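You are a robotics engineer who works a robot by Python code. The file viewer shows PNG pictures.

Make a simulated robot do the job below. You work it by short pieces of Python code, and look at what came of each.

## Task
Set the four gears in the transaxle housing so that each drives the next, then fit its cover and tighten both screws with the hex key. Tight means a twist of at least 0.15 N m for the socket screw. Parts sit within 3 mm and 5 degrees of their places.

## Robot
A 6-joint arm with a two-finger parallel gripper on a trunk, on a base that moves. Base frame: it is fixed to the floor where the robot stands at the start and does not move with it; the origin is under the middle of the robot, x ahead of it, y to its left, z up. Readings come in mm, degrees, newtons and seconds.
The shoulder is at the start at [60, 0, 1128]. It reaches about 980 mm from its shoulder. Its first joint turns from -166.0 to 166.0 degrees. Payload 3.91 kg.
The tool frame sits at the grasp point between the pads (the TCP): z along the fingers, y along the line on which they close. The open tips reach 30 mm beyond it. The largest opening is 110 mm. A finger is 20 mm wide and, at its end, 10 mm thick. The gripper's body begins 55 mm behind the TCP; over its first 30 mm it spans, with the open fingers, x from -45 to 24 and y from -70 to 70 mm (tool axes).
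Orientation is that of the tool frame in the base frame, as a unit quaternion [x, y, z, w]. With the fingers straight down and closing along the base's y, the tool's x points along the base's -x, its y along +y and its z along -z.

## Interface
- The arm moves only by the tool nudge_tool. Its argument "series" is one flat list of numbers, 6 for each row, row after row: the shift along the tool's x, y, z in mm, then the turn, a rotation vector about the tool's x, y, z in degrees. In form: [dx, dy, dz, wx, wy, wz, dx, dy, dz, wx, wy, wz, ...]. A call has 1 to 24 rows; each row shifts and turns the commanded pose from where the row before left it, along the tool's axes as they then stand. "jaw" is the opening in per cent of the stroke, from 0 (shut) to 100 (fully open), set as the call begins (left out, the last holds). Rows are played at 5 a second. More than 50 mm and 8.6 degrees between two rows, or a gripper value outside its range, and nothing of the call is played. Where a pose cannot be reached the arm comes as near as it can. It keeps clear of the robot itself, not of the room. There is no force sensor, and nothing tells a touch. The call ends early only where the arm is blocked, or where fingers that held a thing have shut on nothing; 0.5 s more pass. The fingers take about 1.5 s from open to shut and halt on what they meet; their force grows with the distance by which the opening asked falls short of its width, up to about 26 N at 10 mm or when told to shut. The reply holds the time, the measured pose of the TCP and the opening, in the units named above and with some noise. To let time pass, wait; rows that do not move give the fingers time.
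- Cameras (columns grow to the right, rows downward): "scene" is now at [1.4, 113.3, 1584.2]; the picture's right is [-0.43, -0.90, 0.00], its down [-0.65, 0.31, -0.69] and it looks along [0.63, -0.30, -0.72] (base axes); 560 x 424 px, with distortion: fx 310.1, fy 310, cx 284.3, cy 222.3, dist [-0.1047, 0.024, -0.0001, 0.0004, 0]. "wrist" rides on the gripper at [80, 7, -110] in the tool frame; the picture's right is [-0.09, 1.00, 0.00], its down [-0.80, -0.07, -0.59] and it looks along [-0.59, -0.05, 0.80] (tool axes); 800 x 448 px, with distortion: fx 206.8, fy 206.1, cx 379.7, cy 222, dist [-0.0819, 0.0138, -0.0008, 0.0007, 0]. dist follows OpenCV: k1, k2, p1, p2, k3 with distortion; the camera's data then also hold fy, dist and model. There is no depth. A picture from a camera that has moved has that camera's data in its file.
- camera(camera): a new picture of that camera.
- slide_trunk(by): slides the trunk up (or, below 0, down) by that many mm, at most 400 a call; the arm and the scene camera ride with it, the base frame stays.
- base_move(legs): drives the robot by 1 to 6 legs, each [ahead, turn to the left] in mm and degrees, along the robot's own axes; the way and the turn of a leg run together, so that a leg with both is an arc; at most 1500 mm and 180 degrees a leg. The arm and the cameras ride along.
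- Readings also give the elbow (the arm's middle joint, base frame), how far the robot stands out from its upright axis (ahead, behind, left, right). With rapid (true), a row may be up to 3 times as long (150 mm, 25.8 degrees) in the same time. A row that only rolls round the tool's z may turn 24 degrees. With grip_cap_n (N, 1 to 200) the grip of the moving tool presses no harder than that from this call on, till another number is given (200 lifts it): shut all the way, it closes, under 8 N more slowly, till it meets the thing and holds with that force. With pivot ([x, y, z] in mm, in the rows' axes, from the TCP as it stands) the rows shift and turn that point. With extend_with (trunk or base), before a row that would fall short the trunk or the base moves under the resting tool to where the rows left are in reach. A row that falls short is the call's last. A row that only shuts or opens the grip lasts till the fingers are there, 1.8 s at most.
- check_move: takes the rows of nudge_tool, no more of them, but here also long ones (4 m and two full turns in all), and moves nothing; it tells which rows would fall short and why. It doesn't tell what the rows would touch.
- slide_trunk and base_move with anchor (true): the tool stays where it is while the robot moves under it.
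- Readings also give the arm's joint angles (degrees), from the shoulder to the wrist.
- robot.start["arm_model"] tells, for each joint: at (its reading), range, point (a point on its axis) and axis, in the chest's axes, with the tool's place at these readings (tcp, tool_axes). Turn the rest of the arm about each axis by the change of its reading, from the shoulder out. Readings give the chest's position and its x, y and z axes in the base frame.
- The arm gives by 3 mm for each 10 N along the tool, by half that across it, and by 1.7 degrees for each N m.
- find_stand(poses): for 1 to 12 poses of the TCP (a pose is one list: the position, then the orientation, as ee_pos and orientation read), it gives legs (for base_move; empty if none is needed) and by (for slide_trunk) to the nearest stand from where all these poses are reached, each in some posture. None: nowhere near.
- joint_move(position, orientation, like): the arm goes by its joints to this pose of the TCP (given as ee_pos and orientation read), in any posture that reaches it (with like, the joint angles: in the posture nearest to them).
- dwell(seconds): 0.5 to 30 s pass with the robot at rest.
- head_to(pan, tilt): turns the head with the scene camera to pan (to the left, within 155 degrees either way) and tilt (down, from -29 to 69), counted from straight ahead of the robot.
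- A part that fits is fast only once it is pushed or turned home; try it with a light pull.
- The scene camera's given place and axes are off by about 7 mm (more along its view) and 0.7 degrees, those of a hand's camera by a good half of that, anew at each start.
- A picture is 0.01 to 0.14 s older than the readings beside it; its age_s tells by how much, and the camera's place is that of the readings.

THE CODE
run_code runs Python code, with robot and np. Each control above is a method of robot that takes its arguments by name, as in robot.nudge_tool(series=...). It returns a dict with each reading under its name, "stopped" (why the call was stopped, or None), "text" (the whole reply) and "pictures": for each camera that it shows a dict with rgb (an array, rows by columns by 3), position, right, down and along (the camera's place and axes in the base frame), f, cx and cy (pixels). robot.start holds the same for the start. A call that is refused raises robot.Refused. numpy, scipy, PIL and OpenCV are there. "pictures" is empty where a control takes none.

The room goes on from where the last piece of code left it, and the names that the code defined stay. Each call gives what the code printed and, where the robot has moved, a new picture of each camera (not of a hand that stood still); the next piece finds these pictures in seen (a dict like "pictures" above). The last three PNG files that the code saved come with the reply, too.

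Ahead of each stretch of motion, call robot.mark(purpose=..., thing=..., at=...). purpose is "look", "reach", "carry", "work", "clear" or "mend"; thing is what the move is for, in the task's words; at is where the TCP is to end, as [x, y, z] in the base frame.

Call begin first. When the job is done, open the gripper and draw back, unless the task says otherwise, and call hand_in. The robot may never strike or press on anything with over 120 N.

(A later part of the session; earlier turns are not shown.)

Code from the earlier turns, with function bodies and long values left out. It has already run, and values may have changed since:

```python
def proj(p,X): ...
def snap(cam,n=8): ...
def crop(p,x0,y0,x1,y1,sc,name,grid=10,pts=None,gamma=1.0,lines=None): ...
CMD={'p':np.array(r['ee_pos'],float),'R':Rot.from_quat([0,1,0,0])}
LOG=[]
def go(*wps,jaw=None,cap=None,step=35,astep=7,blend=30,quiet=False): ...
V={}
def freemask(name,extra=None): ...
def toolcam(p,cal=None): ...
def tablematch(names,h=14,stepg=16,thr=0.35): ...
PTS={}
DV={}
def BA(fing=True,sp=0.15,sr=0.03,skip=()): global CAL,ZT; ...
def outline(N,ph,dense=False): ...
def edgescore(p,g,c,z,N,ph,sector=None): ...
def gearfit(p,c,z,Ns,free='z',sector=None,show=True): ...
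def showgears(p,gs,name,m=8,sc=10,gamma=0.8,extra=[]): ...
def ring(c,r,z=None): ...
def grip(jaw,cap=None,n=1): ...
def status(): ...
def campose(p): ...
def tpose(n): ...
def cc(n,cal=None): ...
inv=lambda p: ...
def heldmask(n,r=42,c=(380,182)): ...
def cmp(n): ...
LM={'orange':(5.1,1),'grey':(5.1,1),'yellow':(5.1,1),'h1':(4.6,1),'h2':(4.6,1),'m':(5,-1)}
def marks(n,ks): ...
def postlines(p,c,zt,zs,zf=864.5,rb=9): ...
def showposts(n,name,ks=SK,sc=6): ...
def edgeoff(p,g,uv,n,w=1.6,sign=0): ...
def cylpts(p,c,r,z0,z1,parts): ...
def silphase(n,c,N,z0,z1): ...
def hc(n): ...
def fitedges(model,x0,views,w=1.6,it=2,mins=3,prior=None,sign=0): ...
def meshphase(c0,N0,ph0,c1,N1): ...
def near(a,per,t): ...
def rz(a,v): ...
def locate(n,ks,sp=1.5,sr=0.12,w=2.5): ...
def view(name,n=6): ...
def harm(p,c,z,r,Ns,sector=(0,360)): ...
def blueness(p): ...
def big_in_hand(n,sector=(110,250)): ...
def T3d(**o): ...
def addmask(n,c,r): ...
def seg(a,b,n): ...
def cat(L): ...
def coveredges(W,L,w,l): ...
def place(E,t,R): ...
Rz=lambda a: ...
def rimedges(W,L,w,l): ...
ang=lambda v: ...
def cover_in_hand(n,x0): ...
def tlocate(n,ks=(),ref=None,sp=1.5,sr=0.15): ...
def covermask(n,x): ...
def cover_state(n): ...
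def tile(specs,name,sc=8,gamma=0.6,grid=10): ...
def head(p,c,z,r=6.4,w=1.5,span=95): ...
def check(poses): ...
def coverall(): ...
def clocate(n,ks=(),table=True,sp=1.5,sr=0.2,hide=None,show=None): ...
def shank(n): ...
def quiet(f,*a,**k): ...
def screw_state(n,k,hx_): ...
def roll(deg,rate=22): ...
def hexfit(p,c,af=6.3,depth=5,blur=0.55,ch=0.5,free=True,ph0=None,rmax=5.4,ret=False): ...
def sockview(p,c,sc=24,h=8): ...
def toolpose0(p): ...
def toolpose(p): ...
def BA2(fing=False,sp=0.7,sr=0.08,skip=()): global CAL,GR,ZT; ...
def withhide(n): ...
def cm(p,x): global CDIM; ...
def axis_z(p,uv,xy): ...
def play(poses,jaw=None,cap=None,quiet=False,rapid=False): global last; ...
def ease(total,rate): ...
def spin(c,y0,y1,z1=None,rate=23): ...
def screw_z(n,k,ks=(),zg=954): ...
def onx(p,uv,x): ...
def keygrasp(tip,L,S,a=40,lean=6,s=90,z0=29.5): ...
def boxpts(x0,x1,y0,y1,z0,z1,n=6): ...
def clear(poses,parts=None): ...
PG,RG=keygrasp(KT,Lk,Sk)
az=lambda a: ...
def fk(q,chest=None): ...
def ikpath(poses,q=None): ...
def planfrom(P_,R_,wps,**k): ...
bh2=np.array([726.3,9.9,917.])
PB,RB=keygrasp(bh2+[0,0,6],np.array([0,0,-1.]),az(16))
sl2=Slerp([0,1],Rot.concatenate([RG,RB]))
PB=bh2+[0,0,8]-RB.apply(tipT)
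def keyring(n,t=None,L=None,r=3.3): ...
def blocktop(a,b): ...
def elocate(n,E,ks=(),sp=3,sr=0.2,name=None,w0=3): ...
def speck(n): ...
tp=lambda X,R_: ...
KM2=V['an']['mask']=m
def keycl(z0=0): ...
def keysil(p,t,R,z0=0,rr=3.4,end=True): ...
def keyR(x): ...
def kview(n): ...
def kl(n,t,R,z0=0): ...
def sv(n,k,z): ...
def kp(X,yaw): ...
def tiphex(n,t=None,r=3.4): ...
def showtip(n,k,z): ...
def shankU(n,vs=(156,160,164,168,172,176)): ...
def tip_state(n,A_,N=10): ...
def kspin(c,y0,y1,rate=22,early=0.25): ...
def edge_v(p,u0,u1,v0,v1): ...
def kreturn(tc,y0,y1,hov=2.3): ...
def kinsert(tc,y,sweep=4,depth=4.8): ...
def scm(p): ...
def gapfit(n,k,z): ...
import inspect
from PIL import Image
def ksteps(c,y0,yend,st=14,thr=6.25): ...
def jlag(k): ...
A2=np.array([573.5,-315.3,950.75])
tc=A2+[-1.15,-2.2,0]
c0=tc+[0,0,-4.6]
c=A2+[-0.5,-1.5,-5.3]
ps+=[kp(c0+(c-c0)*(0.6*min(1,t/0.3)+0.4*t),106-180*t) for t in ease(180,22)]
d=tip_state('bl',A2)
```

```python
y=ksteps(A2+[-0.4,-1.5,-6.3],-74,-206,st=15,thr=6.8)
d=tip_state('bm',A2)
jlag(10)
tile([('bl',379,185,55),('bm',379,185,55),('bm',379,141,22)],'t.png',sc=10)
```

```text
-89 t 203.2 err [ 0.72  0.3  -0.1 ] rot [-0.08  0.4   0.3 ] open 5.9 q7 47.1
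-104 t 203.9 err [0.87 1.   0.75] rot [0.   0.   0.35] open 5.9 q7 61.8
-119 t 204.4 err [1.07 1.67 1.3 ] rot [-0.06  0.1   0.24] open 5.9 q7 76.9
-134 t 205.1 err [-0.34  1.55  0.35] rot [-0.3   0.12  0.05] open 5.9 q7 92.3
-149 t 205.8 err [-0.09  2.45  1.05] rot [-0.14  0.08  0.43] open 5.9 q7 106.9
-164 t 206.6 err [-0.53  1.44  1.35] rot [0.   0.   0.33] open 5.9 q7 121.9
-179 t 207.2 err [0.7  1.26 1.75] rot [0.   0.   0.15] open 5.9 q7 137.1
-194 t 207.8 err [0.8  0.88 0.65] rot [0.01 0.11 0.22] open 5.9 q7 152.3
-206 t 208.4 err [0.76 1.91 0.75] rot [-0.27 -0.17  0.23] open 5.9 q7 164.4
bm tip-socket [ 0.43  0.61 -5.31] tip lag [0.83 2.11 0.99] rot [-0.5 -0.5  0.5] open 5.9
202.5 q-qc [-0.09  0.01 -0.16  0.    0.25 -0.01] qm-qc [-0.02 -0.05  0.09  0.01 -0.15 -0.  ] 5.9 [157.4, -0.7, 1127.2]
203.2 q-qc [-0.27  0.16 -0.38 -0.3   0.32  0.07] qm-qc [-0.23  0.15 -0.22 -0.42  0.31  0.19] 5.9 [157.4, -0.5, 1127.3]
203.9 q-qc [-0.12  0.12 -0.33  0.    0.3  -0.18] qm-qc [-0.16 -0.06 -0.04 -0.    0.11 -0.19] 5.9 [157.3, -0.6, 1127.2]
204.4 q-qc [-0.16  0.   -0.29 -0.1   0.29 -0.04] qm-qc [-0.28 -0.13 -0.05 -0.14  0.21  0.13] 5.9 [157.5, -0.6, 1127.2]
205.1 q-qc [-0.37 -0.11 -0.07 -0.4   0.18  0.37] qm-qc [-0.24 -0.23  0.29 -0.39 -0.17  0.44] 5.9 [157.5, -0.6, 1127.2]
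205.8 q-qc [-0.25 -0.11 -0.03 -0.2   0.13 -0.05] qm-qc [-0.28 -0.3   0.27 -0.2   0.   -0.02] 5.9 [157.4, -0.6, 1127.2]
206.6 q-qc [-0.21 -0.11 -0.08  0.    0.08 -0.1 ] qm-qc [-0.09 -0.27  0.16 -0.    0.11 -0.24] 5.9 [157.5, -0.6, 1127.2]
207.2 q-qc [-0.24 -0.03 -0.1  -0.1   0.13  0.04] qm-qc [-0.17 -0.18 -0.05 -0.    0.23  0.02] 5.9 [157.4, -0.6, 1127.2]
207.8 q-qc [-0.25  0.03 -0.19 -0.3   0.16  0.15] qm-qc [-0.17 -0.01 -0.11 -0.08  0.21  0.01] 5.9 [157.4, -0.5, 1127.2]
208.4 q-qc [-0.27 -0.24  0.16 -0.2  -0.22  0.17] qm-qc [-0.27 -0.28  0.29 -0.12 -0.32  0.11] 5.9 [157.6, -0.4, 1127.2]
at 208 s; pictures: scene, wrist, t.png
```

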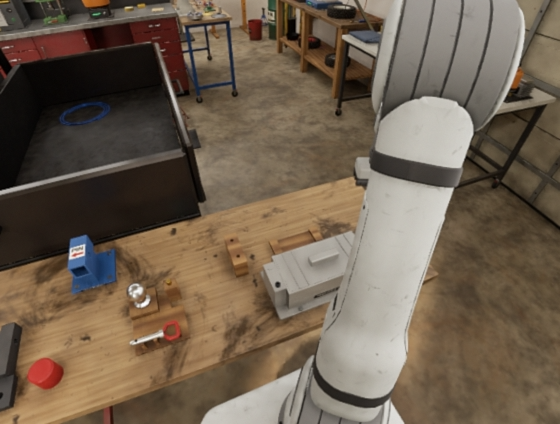

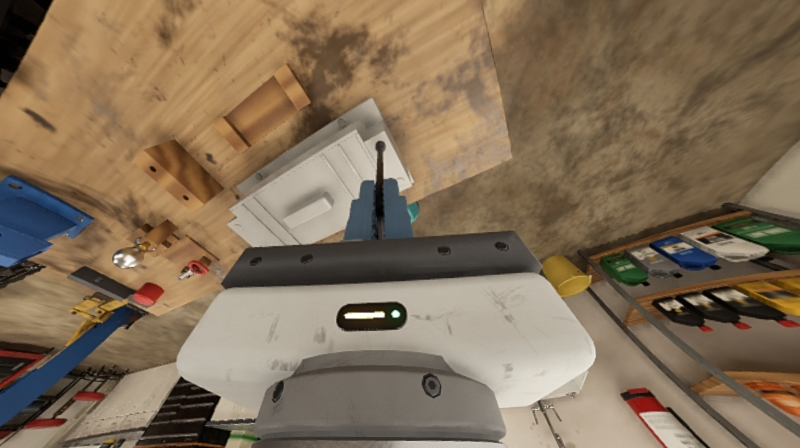

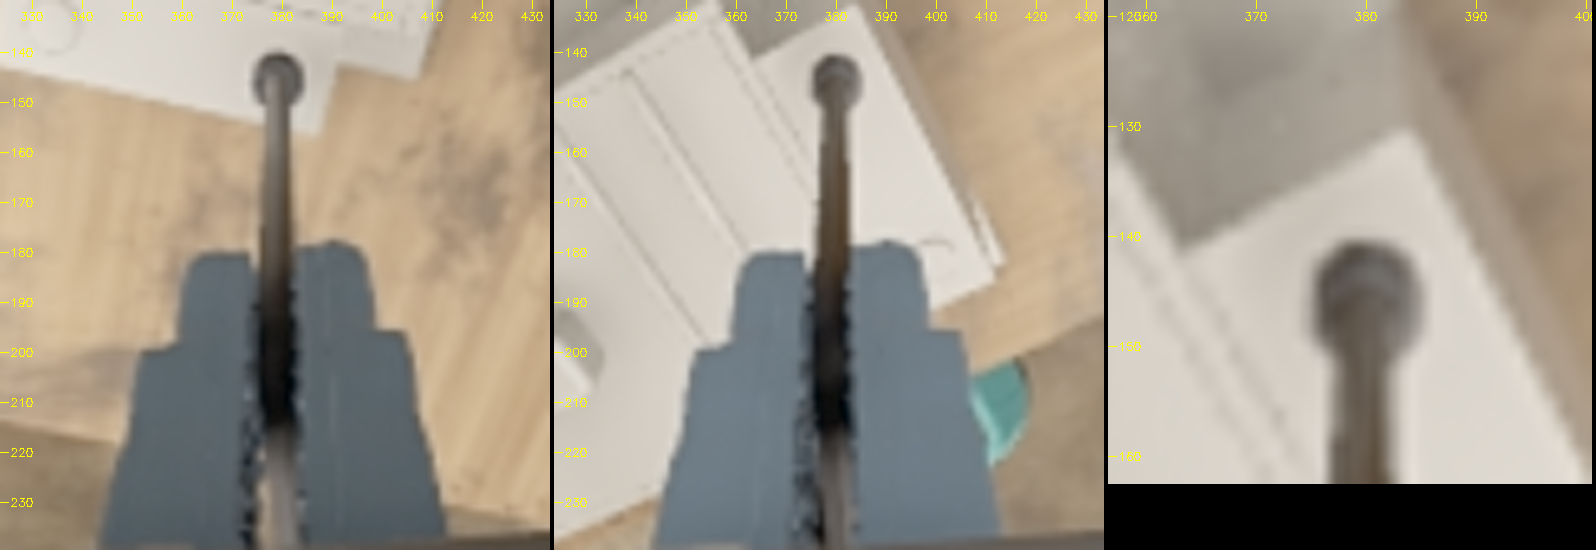

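```python
A2=np.array([573.5,-315.3,949.9])
robot.mark(purpose='work',thing='second socket screw, tightened with the hex key',at=[float(x) for x in kp(A2+[-0.5,-1.6,-5],20)[0]])
play(kreturn(A2+[-1.0,-2.1,0],-206,98.5,hov=1.6),rapid=True)
d=tip_state('bn',A2,16)
print('in tool',CMD['R'].inv().apply(d))
tile([showtip('bn',A2[:2],A2[2]),('bn',379,141,22),('bk',379,141,22)],'t.png',sc=10)
```

```text
t 212.5 cmd [ 572.   -314.04 1093.7 ] err [0.5  1.54 0.6 ] rot [-0.1   0.24  0.1 ] open 5.9 q [41.3, 17.8, 0.0, 110.0, -0.3, 52.2, -139.8]
bn tip-socket [-0.25 -0.55  2.08] tip lag [0.75 1.55 0.48] rot [-0.66 -0.02  0.16] open 5.9
in tool [ 0.51  0.33 -2.08]
at 213 s; pictures: scene, wrist, t.png
```

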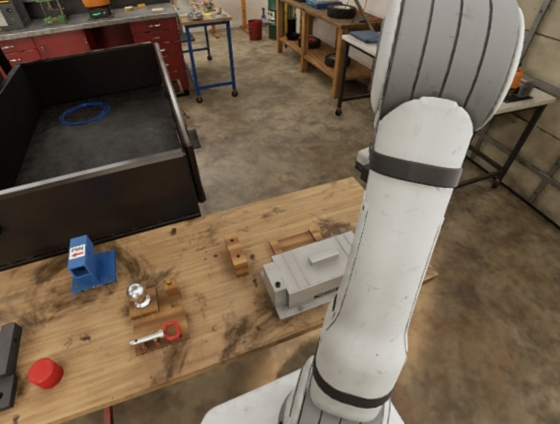

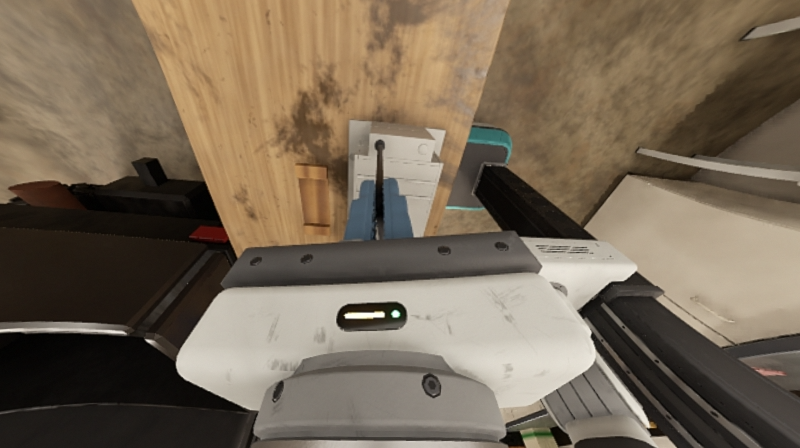

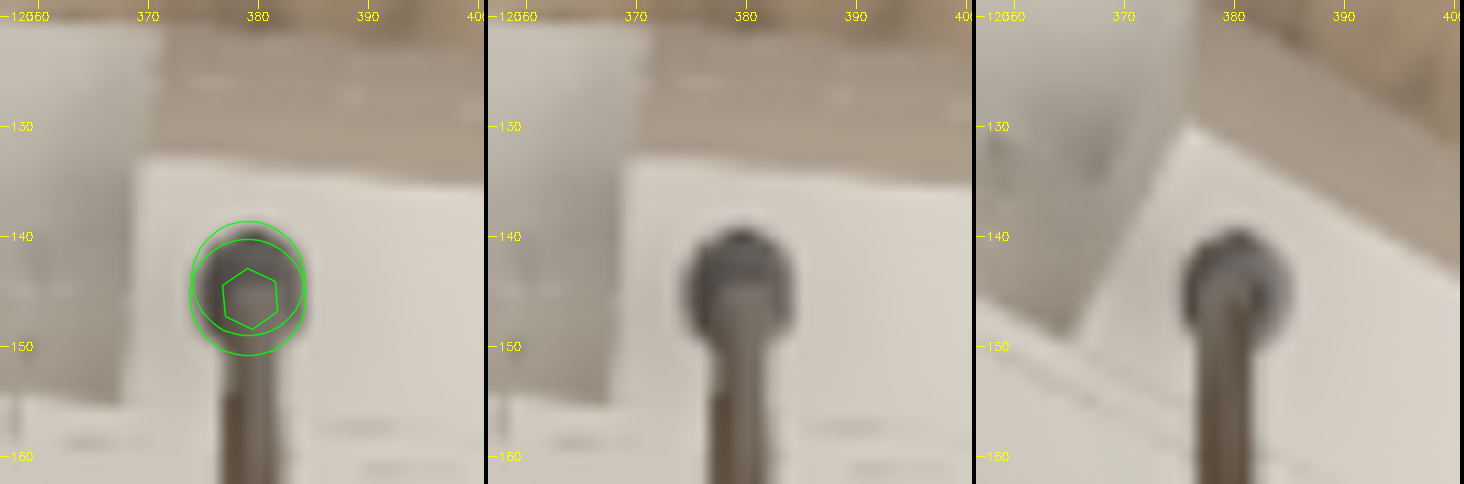

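```python
tc=A2+[-0.9,-1.7,0]
play([kp(tc+[0,0,z],y) for z,y in ((0.3,98.5),(-1.0,98.3),(-2.3,97.8),(-3.8,97),(-5.2,95))])
y=ksteps(A2+[-0.6,-1.6,-5.6],95,-115,st=17,thr=6.8)
d=tip_state('bo',A2)
jlag(6)
tile([('bl',379,185,55),('bo',379,185,55),('bo',379,141,22)],'t.png',sc=10)
```

```text
t 214.0 cmd [ 572.3  -313.61 1086.9 ] err [0.6  1.61 4.4 ] rot [-0.16 -0.01  0.19] open 5.9 q [41.2, 18.1, 0.0, 110.5, -0.3, 51.4, -136.2]
78 t 214.6 err [-0.29  1.85  4.21] rot [-0.07  0.09  0.23] open 5.9 q7 -119.5
61 t 215.2 err [-0.32  1.57  4.13] rot [-0.27  0.24  0.44] open 5.9 q7 -102.2
44 t 215.9 err [1.4  1.85 3.64] rot [-0.26  0.02  0.16] open 5.9 q7 -85.0
27 t 216.5 err [0.37 1.06 4.8 ] rot [-0.28 -0.3   0.29] open 5.9 q7 -68.5
10 t 217.2 err [0.95 1.81 0.2 ] rot [-0.14  0.33  0.44] open 5.9 q7 -51.3
-7 t 217.8 err [-1.07  1.01 -0.9 ] rot [-0.22  0.13  0.58] open 5.9 q7 -34.6
-24 t 218.5 err [-1.11  1.48 -0.8 ] rot [-0.34  0.07  1.04] open 7.7 q7 -18.3
bo tip-socket [-0.13  0.07 -5.38] tip lag [0.47 1.67 0.22] rot [-0.31 -0.33  1.12] open 7.7
215.2 q-qc [-0.3  -0.22 -0.3  -0.5   0.52  0.1 ] qm-qc [-0.27 -0.48 -0.03 -0.46  0.51  0.13] 5.9 [156.9, -0.1, 1127.4]
215.9 q-qc [-0.28 -0.16 -0.31 -0.3   0.37  0.28] qm-qc [-0.37 -0.37 -0.1  -0.26  0.32  0.38] 5.9 [157.2, -0.1, 1127.4]
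216.5 q-qc [-0.11 -0.29 -0.13 -0.1   0.12 -0.19] qm-qc [-0.13 -0.6   0.04 -0.01  0.15 -0.16] 5.9 [157.0, -0.1, 1127.5]
217.2 q-qc [-0.27  0.11 -0.17 -0.4   0.26  0.07] qm-qc [-0.38 -0.01 -0.03 -0.42  0.19  0.2 ] 5.9 [157.1, 0.7, 1128.3]
217.8 q-qc [-0.26 -0.07 -0.05 -0.4  -0.08 -0.15] qm-qc [-0.11 -0.13  0.36 -0.32 -0.29 -0.26] 5.9 [157.0, 0.6, 1128.5]
218.5 q-qc [-0.26 -0.12  0.03 -0.3  -0.11 -0.74] qm-qc [-0.17 -0.23  0.5  -0.38 -0.44 -0.63] 7.7 [156.7, 0.7, 1128.5]
at 218 s; pictures: scene, wrist, t.png
```

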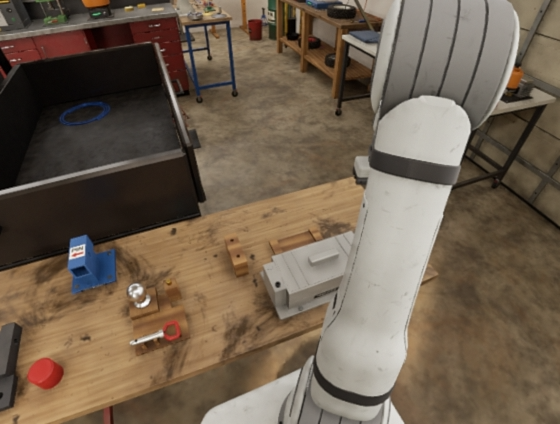

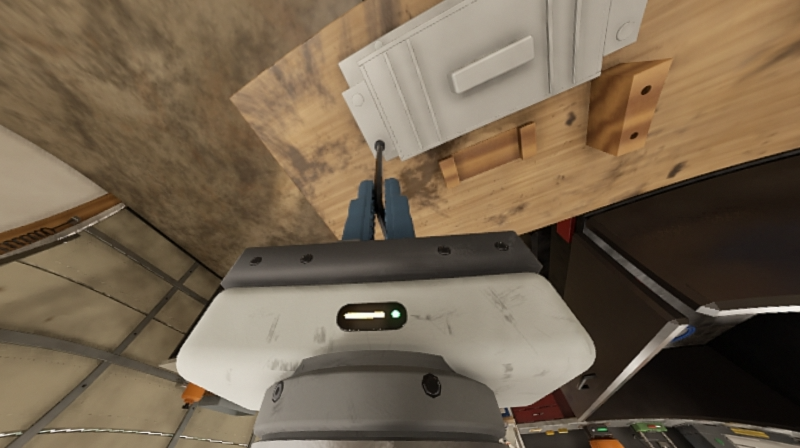

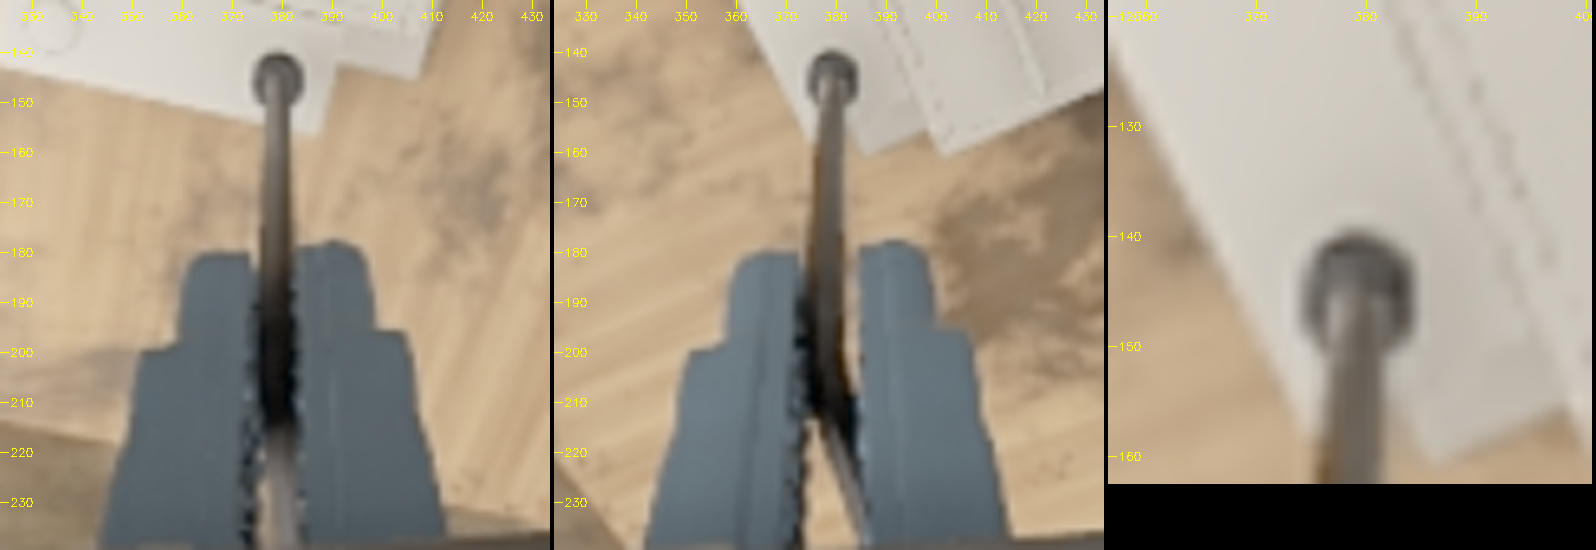

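```python
def pr(n,P,R): print(n,np.array(P),'x',R.apply([1,0,0]).round(3),'y',R.apply([0,1,0]).round(3),'z',R.apply([0,0,1]).round(3))
for P,R,l in LOG:
    if 118<l['clock']<146: pr(str(l['clock'])+' '+str(l['opening']),P,R); print('      ',np.array(l['ee_pos'])-P,l['joint angles'])
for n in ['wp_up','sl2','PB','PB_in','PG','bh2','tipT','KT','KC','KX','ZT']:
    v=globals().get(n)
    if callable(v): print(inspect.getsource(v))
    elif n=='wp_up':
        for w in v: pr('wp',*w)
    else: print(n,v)
pr('RB',PB,RB);pr('RG',PG,RG)
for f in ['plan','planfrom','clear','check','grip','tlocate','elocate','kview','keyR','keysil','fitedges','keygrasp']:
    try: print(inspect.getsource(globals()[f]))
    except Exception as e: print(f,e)
```

```text
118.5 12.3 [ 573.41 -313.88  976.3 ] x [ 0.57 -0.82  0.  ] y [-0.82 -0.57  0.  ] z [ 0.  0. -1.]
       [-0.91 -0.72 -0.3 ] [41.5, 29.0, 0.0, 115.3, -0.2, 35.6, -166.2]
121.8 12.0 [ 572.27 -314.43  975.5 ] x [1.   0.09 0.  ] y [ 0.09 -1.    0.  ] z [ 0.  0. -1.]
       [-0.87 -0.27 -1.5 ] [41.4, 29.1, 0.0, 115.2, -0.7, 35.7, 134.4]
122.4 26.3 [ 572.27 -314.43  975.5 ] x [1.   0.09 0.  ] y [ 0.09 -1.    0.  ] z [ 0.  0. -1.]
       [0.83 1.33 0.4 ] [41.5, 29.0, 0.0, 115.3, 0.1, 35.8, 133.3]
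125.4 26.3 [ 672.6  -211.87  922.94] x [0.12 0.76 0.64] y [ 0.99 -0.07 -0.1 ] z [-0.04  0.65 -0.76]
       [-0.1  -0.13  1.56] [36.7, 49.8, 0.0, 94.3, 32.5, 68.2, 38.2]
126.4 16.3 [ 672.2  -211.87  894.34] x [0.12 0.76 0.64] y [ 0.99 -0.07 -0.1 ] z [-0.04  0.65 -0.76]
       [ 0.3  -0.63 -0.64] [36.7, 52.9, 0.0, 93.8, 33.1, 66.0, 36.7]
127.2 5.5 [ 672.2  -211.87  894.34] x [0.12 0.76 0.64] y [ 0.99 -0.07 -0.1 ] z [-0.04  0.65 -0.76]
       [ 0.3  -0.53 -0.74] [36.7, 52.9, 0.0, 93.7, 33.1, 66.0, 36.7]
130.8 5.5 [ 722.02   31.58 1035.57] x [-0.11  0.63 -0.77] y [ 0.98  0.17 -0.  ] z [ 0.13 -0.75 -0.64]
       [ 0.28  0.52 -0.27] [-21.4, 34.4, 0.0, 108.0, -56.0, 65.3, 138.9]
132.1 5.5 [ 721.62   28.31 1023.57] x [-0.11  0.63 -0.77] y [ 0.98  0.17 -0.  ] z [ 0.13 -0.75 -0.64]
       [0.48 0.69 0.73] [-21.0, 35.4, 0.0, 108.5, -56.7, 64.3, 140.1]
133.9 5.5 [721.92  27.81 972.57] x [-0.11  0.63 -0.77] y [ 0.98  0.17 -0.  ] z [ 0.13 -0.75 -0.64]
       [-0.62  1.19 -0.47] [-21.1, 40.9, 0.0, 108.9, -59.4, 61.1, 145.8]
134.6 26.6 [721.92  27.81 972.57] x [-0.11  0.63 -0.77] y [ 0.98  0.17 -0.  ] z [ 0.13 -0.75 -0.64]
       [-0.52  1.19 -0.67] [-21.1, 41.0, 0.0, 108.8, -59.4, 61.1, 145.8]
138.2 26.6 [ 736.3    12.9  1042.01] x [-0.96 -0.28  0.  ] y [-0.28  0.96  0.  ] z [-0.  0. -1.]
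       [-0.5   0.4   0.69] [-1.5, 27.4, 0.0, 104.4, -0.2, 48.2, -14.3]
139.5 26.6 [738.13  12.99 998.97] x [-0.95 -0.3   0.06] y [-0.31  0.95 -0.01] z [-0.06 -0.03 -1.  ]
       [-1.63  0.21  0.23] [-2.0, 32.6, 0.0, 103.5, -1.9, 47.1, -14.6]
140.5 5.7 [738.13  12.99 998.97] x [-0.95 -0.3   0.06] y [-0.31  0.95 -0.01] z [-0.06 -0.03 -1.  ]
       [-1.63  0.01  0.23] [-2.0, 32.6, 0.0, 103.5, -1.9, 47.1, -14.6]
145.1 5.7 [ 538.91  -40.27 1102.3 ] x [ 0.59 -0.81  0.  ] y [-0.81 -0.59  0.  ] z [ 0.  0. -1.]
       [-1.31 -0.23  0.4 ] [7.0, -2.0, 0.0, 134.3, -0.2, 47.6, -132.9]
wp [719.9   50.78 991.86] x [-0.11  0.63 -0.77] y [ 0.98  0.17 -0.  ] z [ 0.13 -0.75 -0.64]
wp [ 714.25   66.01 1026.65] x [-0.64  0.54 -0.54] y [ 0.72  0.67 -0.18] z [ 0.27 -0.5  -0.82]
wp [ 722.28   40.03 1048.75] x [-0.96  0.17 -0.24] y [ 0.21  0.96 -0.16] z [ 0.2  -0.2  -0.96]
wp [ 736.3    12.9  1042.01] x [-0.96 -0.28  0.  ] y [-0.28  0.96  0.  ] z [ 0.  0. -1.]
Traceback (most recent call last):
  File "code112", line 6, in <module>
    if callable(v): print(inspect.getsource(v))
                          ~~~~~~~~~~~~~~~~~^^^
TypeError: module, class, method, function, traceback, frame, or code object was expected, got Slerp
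at 218 s; pictures: none, as the robot has not moved
```

```python
print(sl2.times); 
for t in np.linspace(sl2.times[0],sl2.times[-1],7): pr('sl %.2f'%t,[0,0,0],sl2(t))
for n in ['PB','PB_in','PG','bh2','tipT','KT','KC','KX','ZT','KL','FO']: print(n,globals().get(n))
pr('RB',PB,RB);pr('RG',PG,RG)
print([(n,toolpose(V[n])[0].round(0).tolist()) for n in V if n>='a' and len(n)==2 and 'al'<=n<='av'])
```

```text
[0 1]
sl 0.00 [0 0 0] x [0.12 0.76 0.64] y [ 0.99 -0.07 -0.1 ] z [-0.04  0.65 -0.76]
sl 0.17 [0 0 0] x [0.07 0.9  0.42] y [ 1.   -0.04 -0.06] z [-0.04  0.43 -0.9 ]
sl 0.33 [0 0 0] x [0.01 0.98 0.18] y [ 1.   -0.01 -0.03] z [-0.03  0.18 -0.98]
sl 0.50 [0 0 0] x [-0.03  1.   -0.09] y [ 1.    0.03 -0.  ] z [ 0.   -0.09 -1.  ]
sl 0.67 [0 0 0] x [-0.07  0.94 -0.34] y [1.   0.08 0.01] z [ 0.04 -0.34 -0.94]
sl 0.83 [0 0 0] x [-0.1   0.81 -0.57] y [0.99 0.13 0.01] z [ 0.08 -0.57 -0.82]
sl 1.00 [0 0 0] x [-0.11  0.63 -0.77] y [0.98 0.17 0.  ] z [ 0.13 -0.75 -0.64]
PB [ 722.02   31.58 1035.57]
PB_in [721.92  27.81 972.57]
PG [ 672.6  -211.87  894.94]
bh2 [726.3    9.9  917.01]
tipT [70.5   0.45 88.  ]
KT [ 678.3 -102.3  873. ]
KC [ 669.3 -239.2  873. ]
KX [725.01   9.4  857.42  -1.44   3.26  17.82]
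ZT 857.4574364953141
KL 136.5
FO [0.97 0.8  0.  ]
RB [ 722.02   31.58 1035.57] x [-0.11  0.63 -0.77] y [ 0.98  0.17 -0.  ] z [ 0.13 -0.75 -0.64]
RG [ 672.6  -211.87  894.94] x [0.12 0.76 0.64] y [ 0.99 -0.07 -0.1 ] z [-0.04  0.65 -0.76]
[('al', [721.0, 29.0, 972.0]), ('am', [721.0, 29.0, 972.0]), ('an', [736.0, 13.0, 1042.0]), ('ao', [736.0, 13.0, 998.0]), ('ap', [736.0, 13.0, 998.0]), ('aq', [539.0, -40.0, 1103.0]), ('ar', [525.0, -41.0, 1097.0]), ('as', [523.0, -39.0, 1094.0]), ('at', [523.0, -39.0, 1094.0]), ('au', [522.0, -44.0, 1092.0]), ('av', [524.0, -40.0, 1096.0])]
at 218 s; pictures: none, as the robot has not moved
```

```python
print({n:DV[n].round(2) for n in ('an','ao','ap') if n in DV})
TIP=np.array([3.4,0.0,142.2])
PH,RH=kp(bh2+[0.5,-1.2,5],16)
robot.mark(purpose='carry',thing='hex key, to the block hole to change the grip for putting it back',at=[float(x) for x in PH])
c0=CMD['p']+CMD['R'].apply(TIP)
ps=[kp(c0,-18),kp(c0+[0,0,0.3],-12.5),kp(c0+[0,0,2.5],-11),kp(c0+[0,0,7],-10.5)]
ps+=planfrom(*ps[-1],[kp(c0+[0,0,32],-10),kp(bh2+[-12,-25,45],15),(PH+[0,0,3],RH)],step=38,blend=22)+[(PH,RH)]
print(len(ps)); print(np.array([p+R.apply(TIP) for p,R in ps])); clear(ps)
play(ps)
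view('bp',10);V['bp']['mask']=KM2;P,R=tlocate('bp',['bh']); d=P+R.apply(TIP)-bh2; print('tip-hole',d)
tile([('bp',379,141,22,[tiphex('bp'),proj(cc('bp'),ring(bh2[:2],4.5,917))]),('bp',379,141,22),('bp',379,185,55)],'t.png',sc=10)
```

```text
{'an': array([ 0.06,  0.33, -0.07,  0.1 , -0.09, -0.01]), 'ao': array([ 0.28,  0.62,  1.25, -0.05, -0.08,  0.11]), 'ap': array([ 0.32,  0.51,  0.44, -0.06, -0.08,  0.09])}
18
[[ 572.9  -316.9   944.3 ]
 [ 572.9  -316.9   944.6 ]
 [ 572.9  -316.9   946.8 ]
 [ 572.9  -316.9   951.3 ]
 [ 573.28 -316.08  966.36]
 [ 582.61 -296.14  975.32]
 [ 597.6  -264.07  973.8 ]
 [ 612.61 -232.    972.28]
 [ 627.62 -199.94  970.76]
 [ 642.64 -167.87  969.24]
 [ 657.67 -135.81  967.73]
 [ 672.71 -103.74  966.21]
 [ 687.75  -71.67  964.69]
 [ 702.8   -39.6   963.17]
 [ 716.25  -11.63  953.43]
 [ 723.4     2.22  935.08]
 [ 726.8     8.7   925.01]
 [ 726.8     8.7   922.01]]
[]
t 222.6 cmd [ 730.07    9.64 1064.21] err [0.03 1.76 0.39] rot [0.   0.   0.33] open 5.5 q [-1.3, 24.8, 0.0, 104.6, 0.0, 50.6, -15.1]
214 pts rms px 0.06 sd [0.15 0.11 0.16 0.03 0.04 0.01]
bp cam [-0.68  2.81  0.3 ] [0.03 0.07 0.42] ee [0.03 1.76 0.39] vis [-0.8   2.32  0.28] [ 0.05 -0.07  0.43]
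tip-hole [-0.11  1.21  5.28]
at 223 s; pictures: scene, wrist, t.png
```

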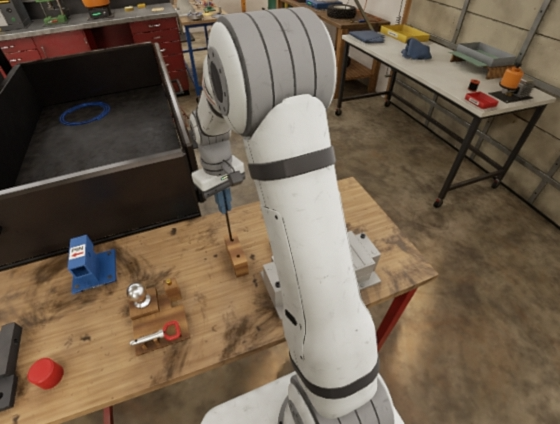

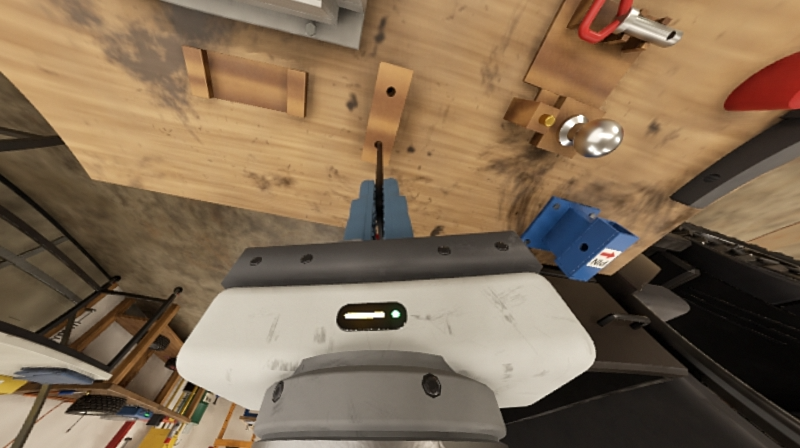

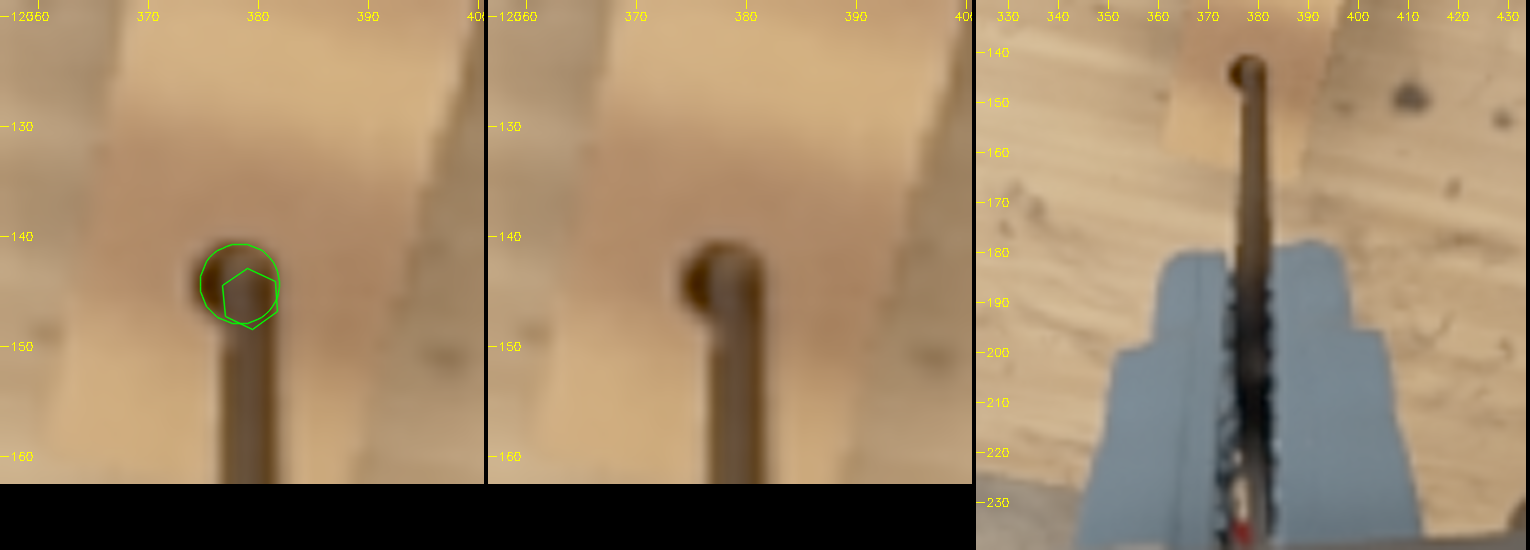

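```python
view('bq',24);DV['bq']=DV['bp']
def zoom(ns,box,name,sc=24,lo=0,hi=140):
    ims=[]
    for n in ns:
        a=V[n]['rgb'][box[1]:box[3],box[0]:box[2]].astype(float); a=np.clip((a-lo)/(hi-lo),0,1)**0.8*255
        ims.append(np.array(Image.fromarray(a.astype(np.uint8)).resize((a.shape[1]*sc,a.shape[0]*sc),Image.BICUBIC)))
    Image.fromarray(np.hstack(ims)).save(name)
zoom(['bq','bd','bn'],(368,134,390,158),'t.png')
zoom(['bq','bl','bn','aq'],(364,175,394,243),'t2.png',sc=13)
np.set_printoptions(linewidth=200)
for c in (0,2): print(V['bq']['rgb'][138:152,373:385,c].round().astype(int))
s=snap('scene',10);P,R=tpose('bp');X=np.array([P+R.apply(TIP),P+R.apply([3.4,0,33]),bh2]);uv=proj(s,X);print(uv)
crop(s,205,195,255,255,16,'t3.png',pts=uv,grid=10)
```

```text
[[134 132 132 134 135 134 134 134 134 132 133 135]
 [133 132 132 132 133 132 132 133 134 133 133 134]
 [134 133 129 121 118 118 120 124 129 131 133 133]
 [135 134 118  86  64  68  77  93 116 127 131 133]
 [134 113  83  54  55  67  71  72  82 116 128 130]
 [135  94  52  35  51  62  62  56  62 104 123 128]
 [135  84  37  28  47  54  52  44  51  96 119 127]
 [136  86  40  29  44  49  45  39  45  94 119 126]
 [138 102  60  35  44  50  46  40  46  97 121 128]
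 [143 130 102  66  50  50  47  42  47  94 118 127]
 [147 145 132 108  72  56  49  45  50  94 119 128]
 [150 150 148 137  88  62  50  48  52  97 122 131]
 [155 152 151 141  86  60  52  49  54 100 125 135]
 [160 158 155 141  74  53  51  49  54 102 128 139]]
[[55 54 54 56 57 56 56 56 56 54 55 57]
 [55 55 56 57 59 58 58 57 57 56 56 56]
 [56 58 58 54 53 54 54 54 57 56 56 56]
 [59 63 54 30 11 15 22 33 50 56 56 56]
 [60 49 30  8 12 22 24 22 25 50 56 54]
 [64 35  7  0 15 24 22 14 13 44 53 54]
 [66 29  0  0 16 22 18  8  7 39 51 53]
 [66 30  0  0 15 20 15  6  3 39 52 53]
 [64 39 12  0 13 21 18  8  5 43 54 54]
 [64 58 42 19 14 19 18 11  6 40 51 53]
 [64 66 61 50 28 21 18 12  8 39 52 53]
 [63 65 69 70 37 24 18 14 10 41 53 55]
 [66 64 68 70 33 21 18 14 10 42 55 57]
 [69 68 71 69 21 15 18 14  9 43 56 59]]
[[230.85 243.24]
 [225.56 215.53]
 [231.48 244.29]]
at 223 s; pictures: t.png, t2.png, t3.png
```

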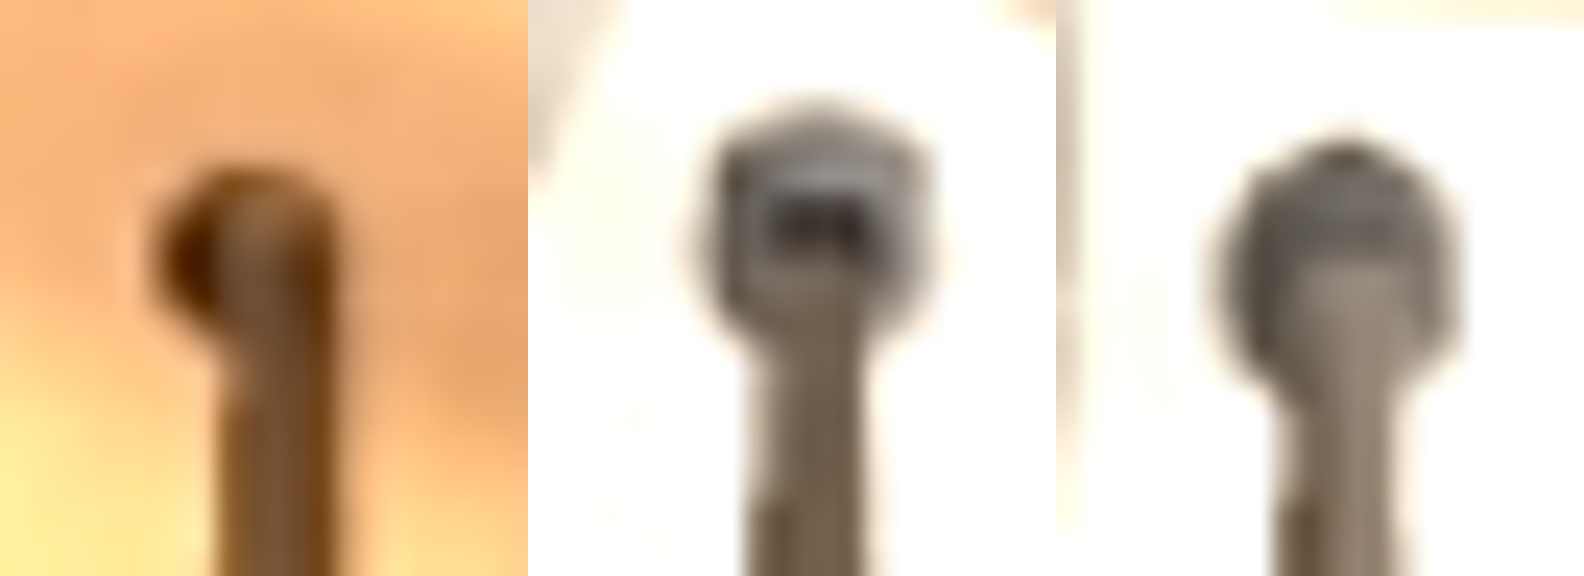

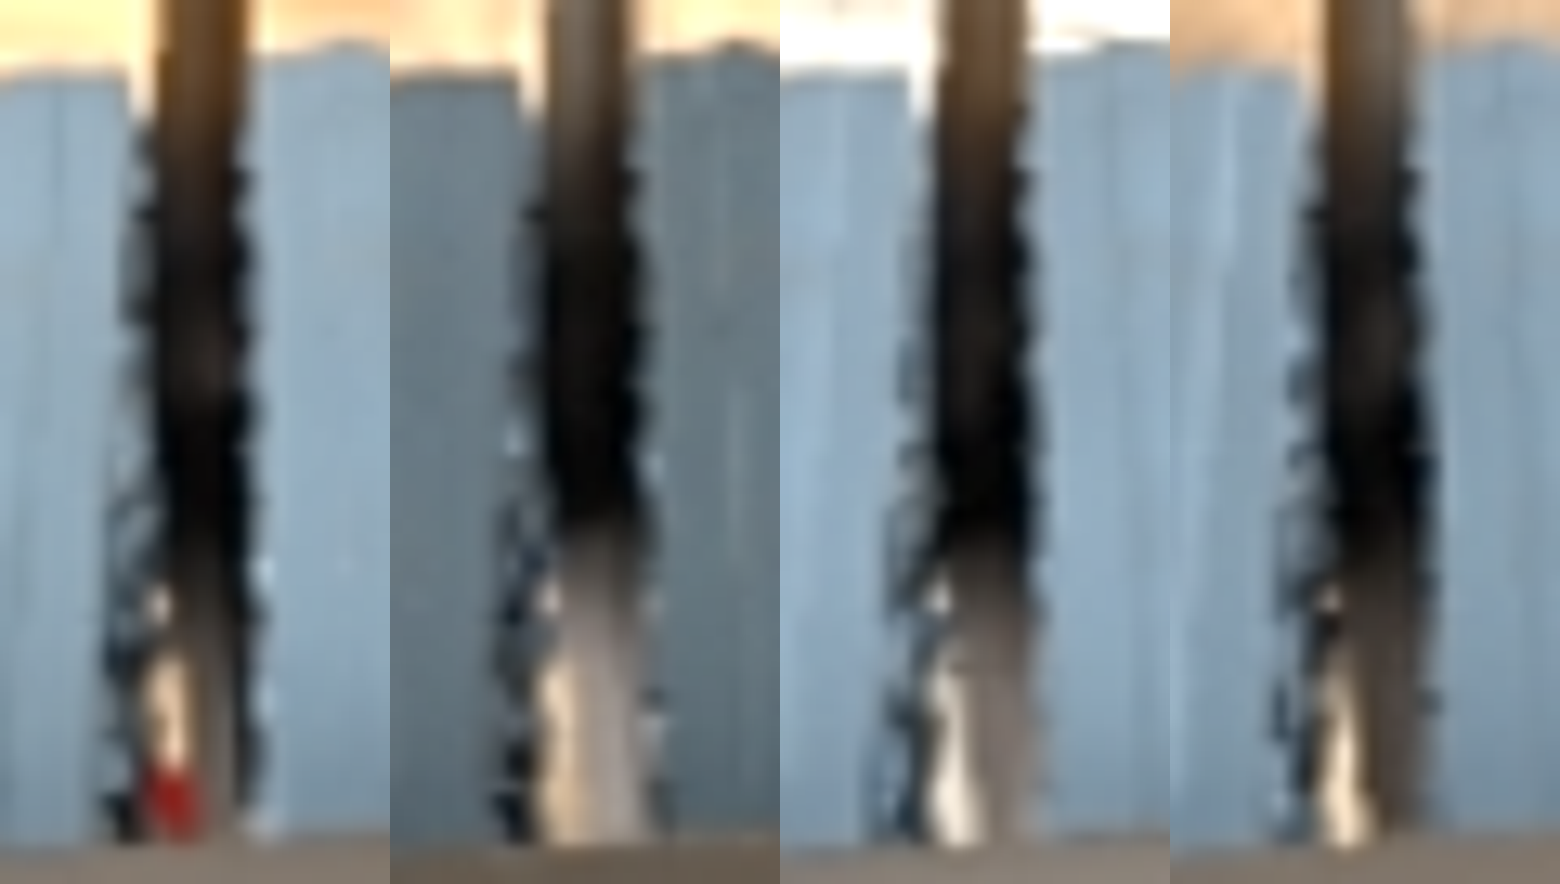

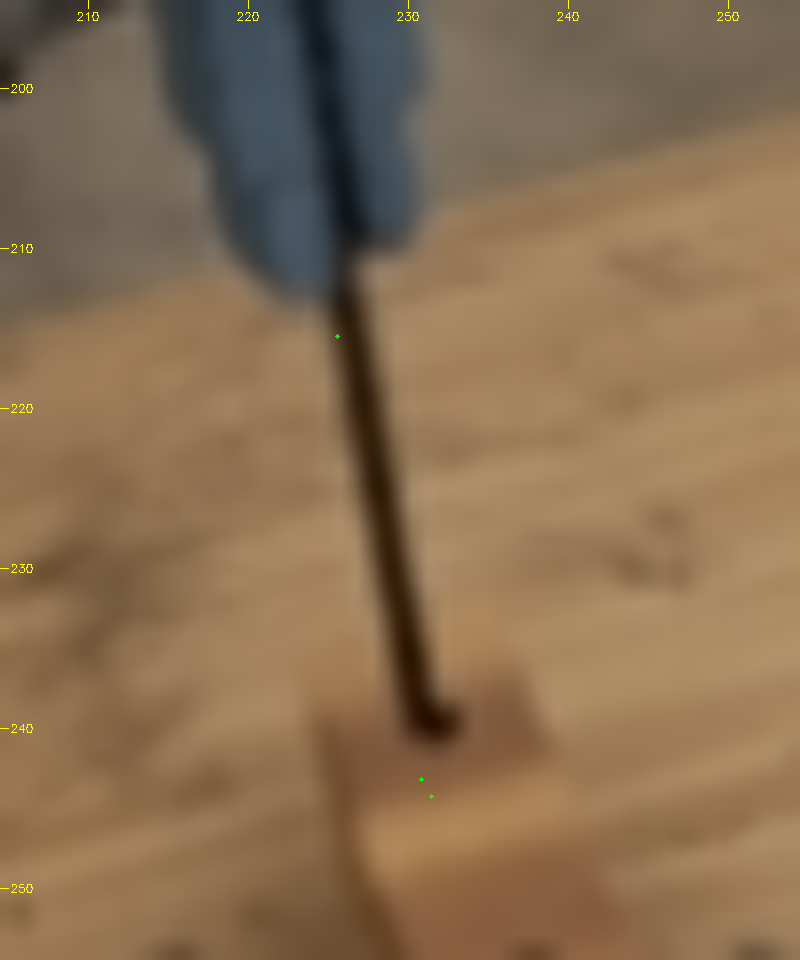

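```python
TIP=np.array([7.1,0.5,141.3]); R=CMD['R']
P1=CMD['p']-R.apply([3.5,1.8,0]); ex=R.apply([1,0,0]); print(P1)
PE=np.r_[P1[:2]+0.9*ex[:2],999.6]
robot.mark(purpose='carry',thing='hex key, stood in the block hole to change the grip',at=[float(x) for x in PE])
play([(P1+[0,0,-1.5]+0.3*(CMD['p']-P1),R),(P1+[0,0,-3.5],R),(P1+[0,0,-6],R),(P1+[0,0,-9],R),(P1+[0,0,-12],R)])
lag=last['ee_pos'][2]-CMD['p'][2]
if lag<2.2:
    go((PE,R),step=16)
    if last['ee_pos'][2]-CMD['p'][2]<3:
        view('br',8)
tile([('bq',379,185,55),('br' if 'br' in V else snap('wrist',6),379,185,55)],'t.png',sc=12)
```

```text
[ 733.93    8.87 1064.21]
t 223.7 cmd [ 733.93    8.87 1052.21] err [-0.73  2.13  7.89] rot [-0.1  -0.13  0.33] open 5.5 q [-1.2, 25.9, 0.0, 103.9, -0.1, 50.1, -15.2]
at 224 s; pictures: scene, wrist, t.png
```

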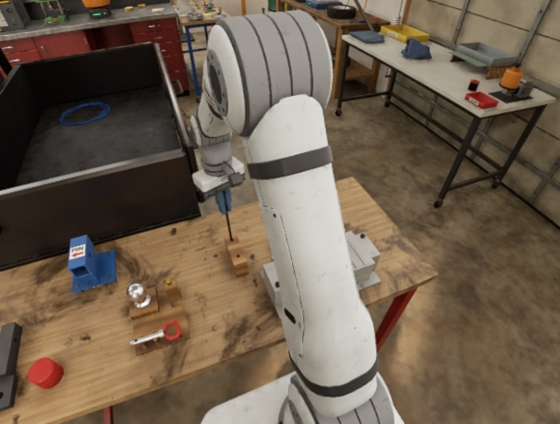

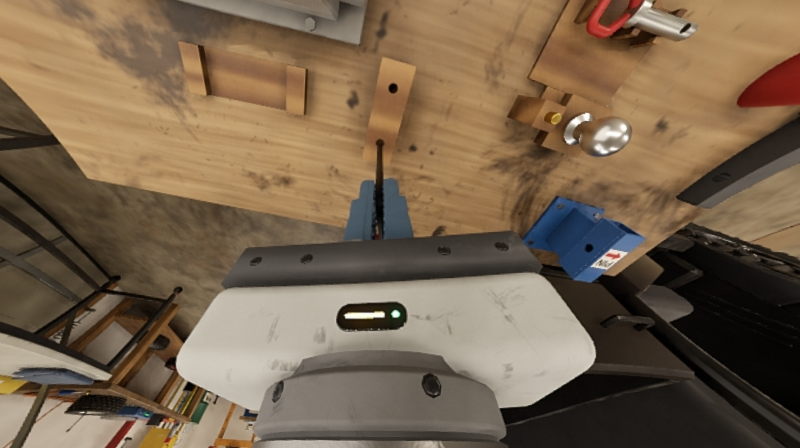

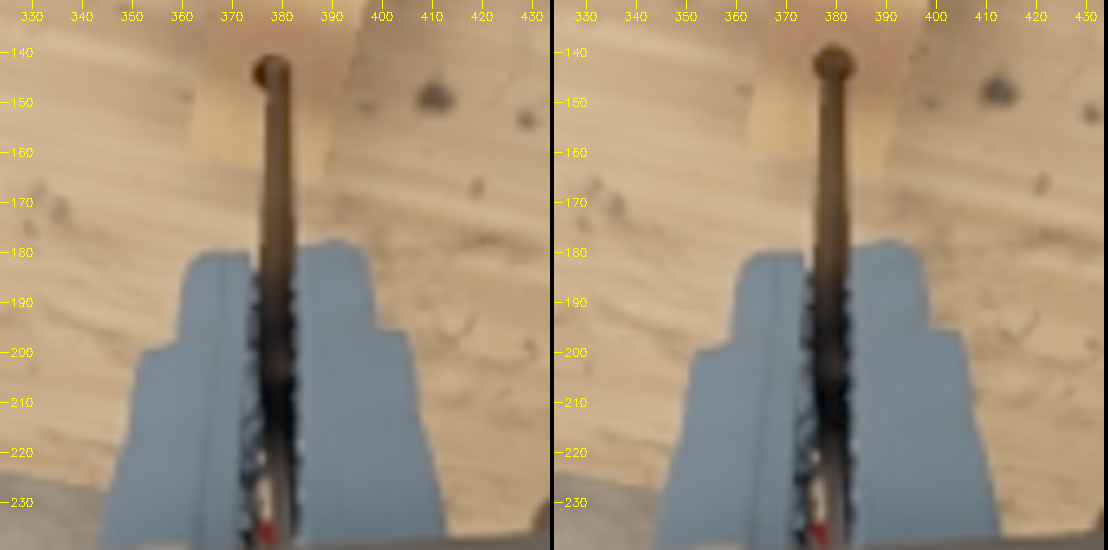

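```python
view('br',24);V['br']['mask']=KM2;P,R=tlocate('br',['bh']); print('hole in tool',R.inv().apply(bh2-P)); P,R=tpose('bp');print('before',R.inv().apply(bh2-P))
zoom(['bq','br','bn'],(368,134,390,164),'t.png',sc=22)
for c in (0,2): print(V['br']['rgb'][136:152,373:386,c].round().astype(int))
s=snap('scene',10);crop(s,205,195,255,255,16,'t3.png',grid=10)
print(LM['bh'],PTS['bh'])
```

```text
204 pts rms px 0.06 sd [0.14 0.11 0.18 0.03 0.04 0.01]
br cam [-0.2   2.22  7.36] [-0.06 -0.07  0.5 ] ee [-0.73  2.13  7.89] vis [-0.89  2.02  6.72] [ 0.   -0.14  0.42]
hole in tool [  7.08   1.04 141.9 ]
before [  3.64  -1.2  147.48]
[[137 134 132 132 134 136 136 135 135 134 132 131 132]
 [136 132 131 133 134 134 134 134 135 136 134 132 132]
 [135 132 131 133 131 118 110 112 123 131 132 131 131]
 [134 133 132 129 108  87  77  80  93 109 123 130 131]
 [133 132 127 112  73  53  50  55  56  76 105 126 131]
 [132 130 111  76  55  50  48  48  53  55  82 111 128]
 [132 131 106  58  46  46  46  46  49  49  71 101 127]
 [135 132 106  57  43  42  41  41  41  43  62  93 124]
 [136 133 112  71  46  39  36  35  34  40  65  97 122]
 [137 134 123  97  58  42  37  34  32  49  83 111 121]
 [142 139 135 121  79  52  40  36  38  77 104 118 124]
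 [146 144 140 127  79  53  42  38  41  83 108 120 124]
 [151 148 145 133  82  56  44  39  43  86 112 124 128]
 [155 153 151 139  87  59  45  40  45  89 117 129 132]
 [160 158 157 145  86  58  46  41  48  95 123 135 136]
 [164 164 163 147  73  52  47  42  47  97 127 140 141]]
[[57 56 54 54 56 57 57 56 56 56 53 52 54]
 [57 54 54 55 58 58 59 60 59 58 56 54 55]
 [56 54 55 59 60 50 44 45 54 59 57 55 55]
 [56 56 57 59 45 30 23 26 34 46 53 56 55]
 [56 57 56 50 21  7  6 11  8 22 43 56 56]
 [56 57 46 22 11 11 11 10 12  9 27 46 55]
 [56 60 44  9  8 12 13 13 13  8 21 39 56]
 [59 61 45  9  6 11 11 10  9  5 14 33 55]
 [59 60 48 21  8  9 10  8  4  2 17 37 53]
 [58 58 54 42 17 11 10  7  1  9 31 48 51]
 [60 60 61 59 32 18 12  9  4 32 46 51 51]
 [62 61 62 60 28 18 13  9  6 35 47 50 50]
 [64 63 64 63 29 18 15  9  6 35 47 51 52]
 [66 66 68 68 32 20 14  9  6 36 49 54 54]
 [68 68 72 72 32 20 15  9  7 39 53 56 55]
 [71 73 76 74 20 14 16  9  5 39 55 60 58]]
(4.9, 1) [666.45  11.6  917.01]
at 224 s; pictures: t.png, t3.png
```

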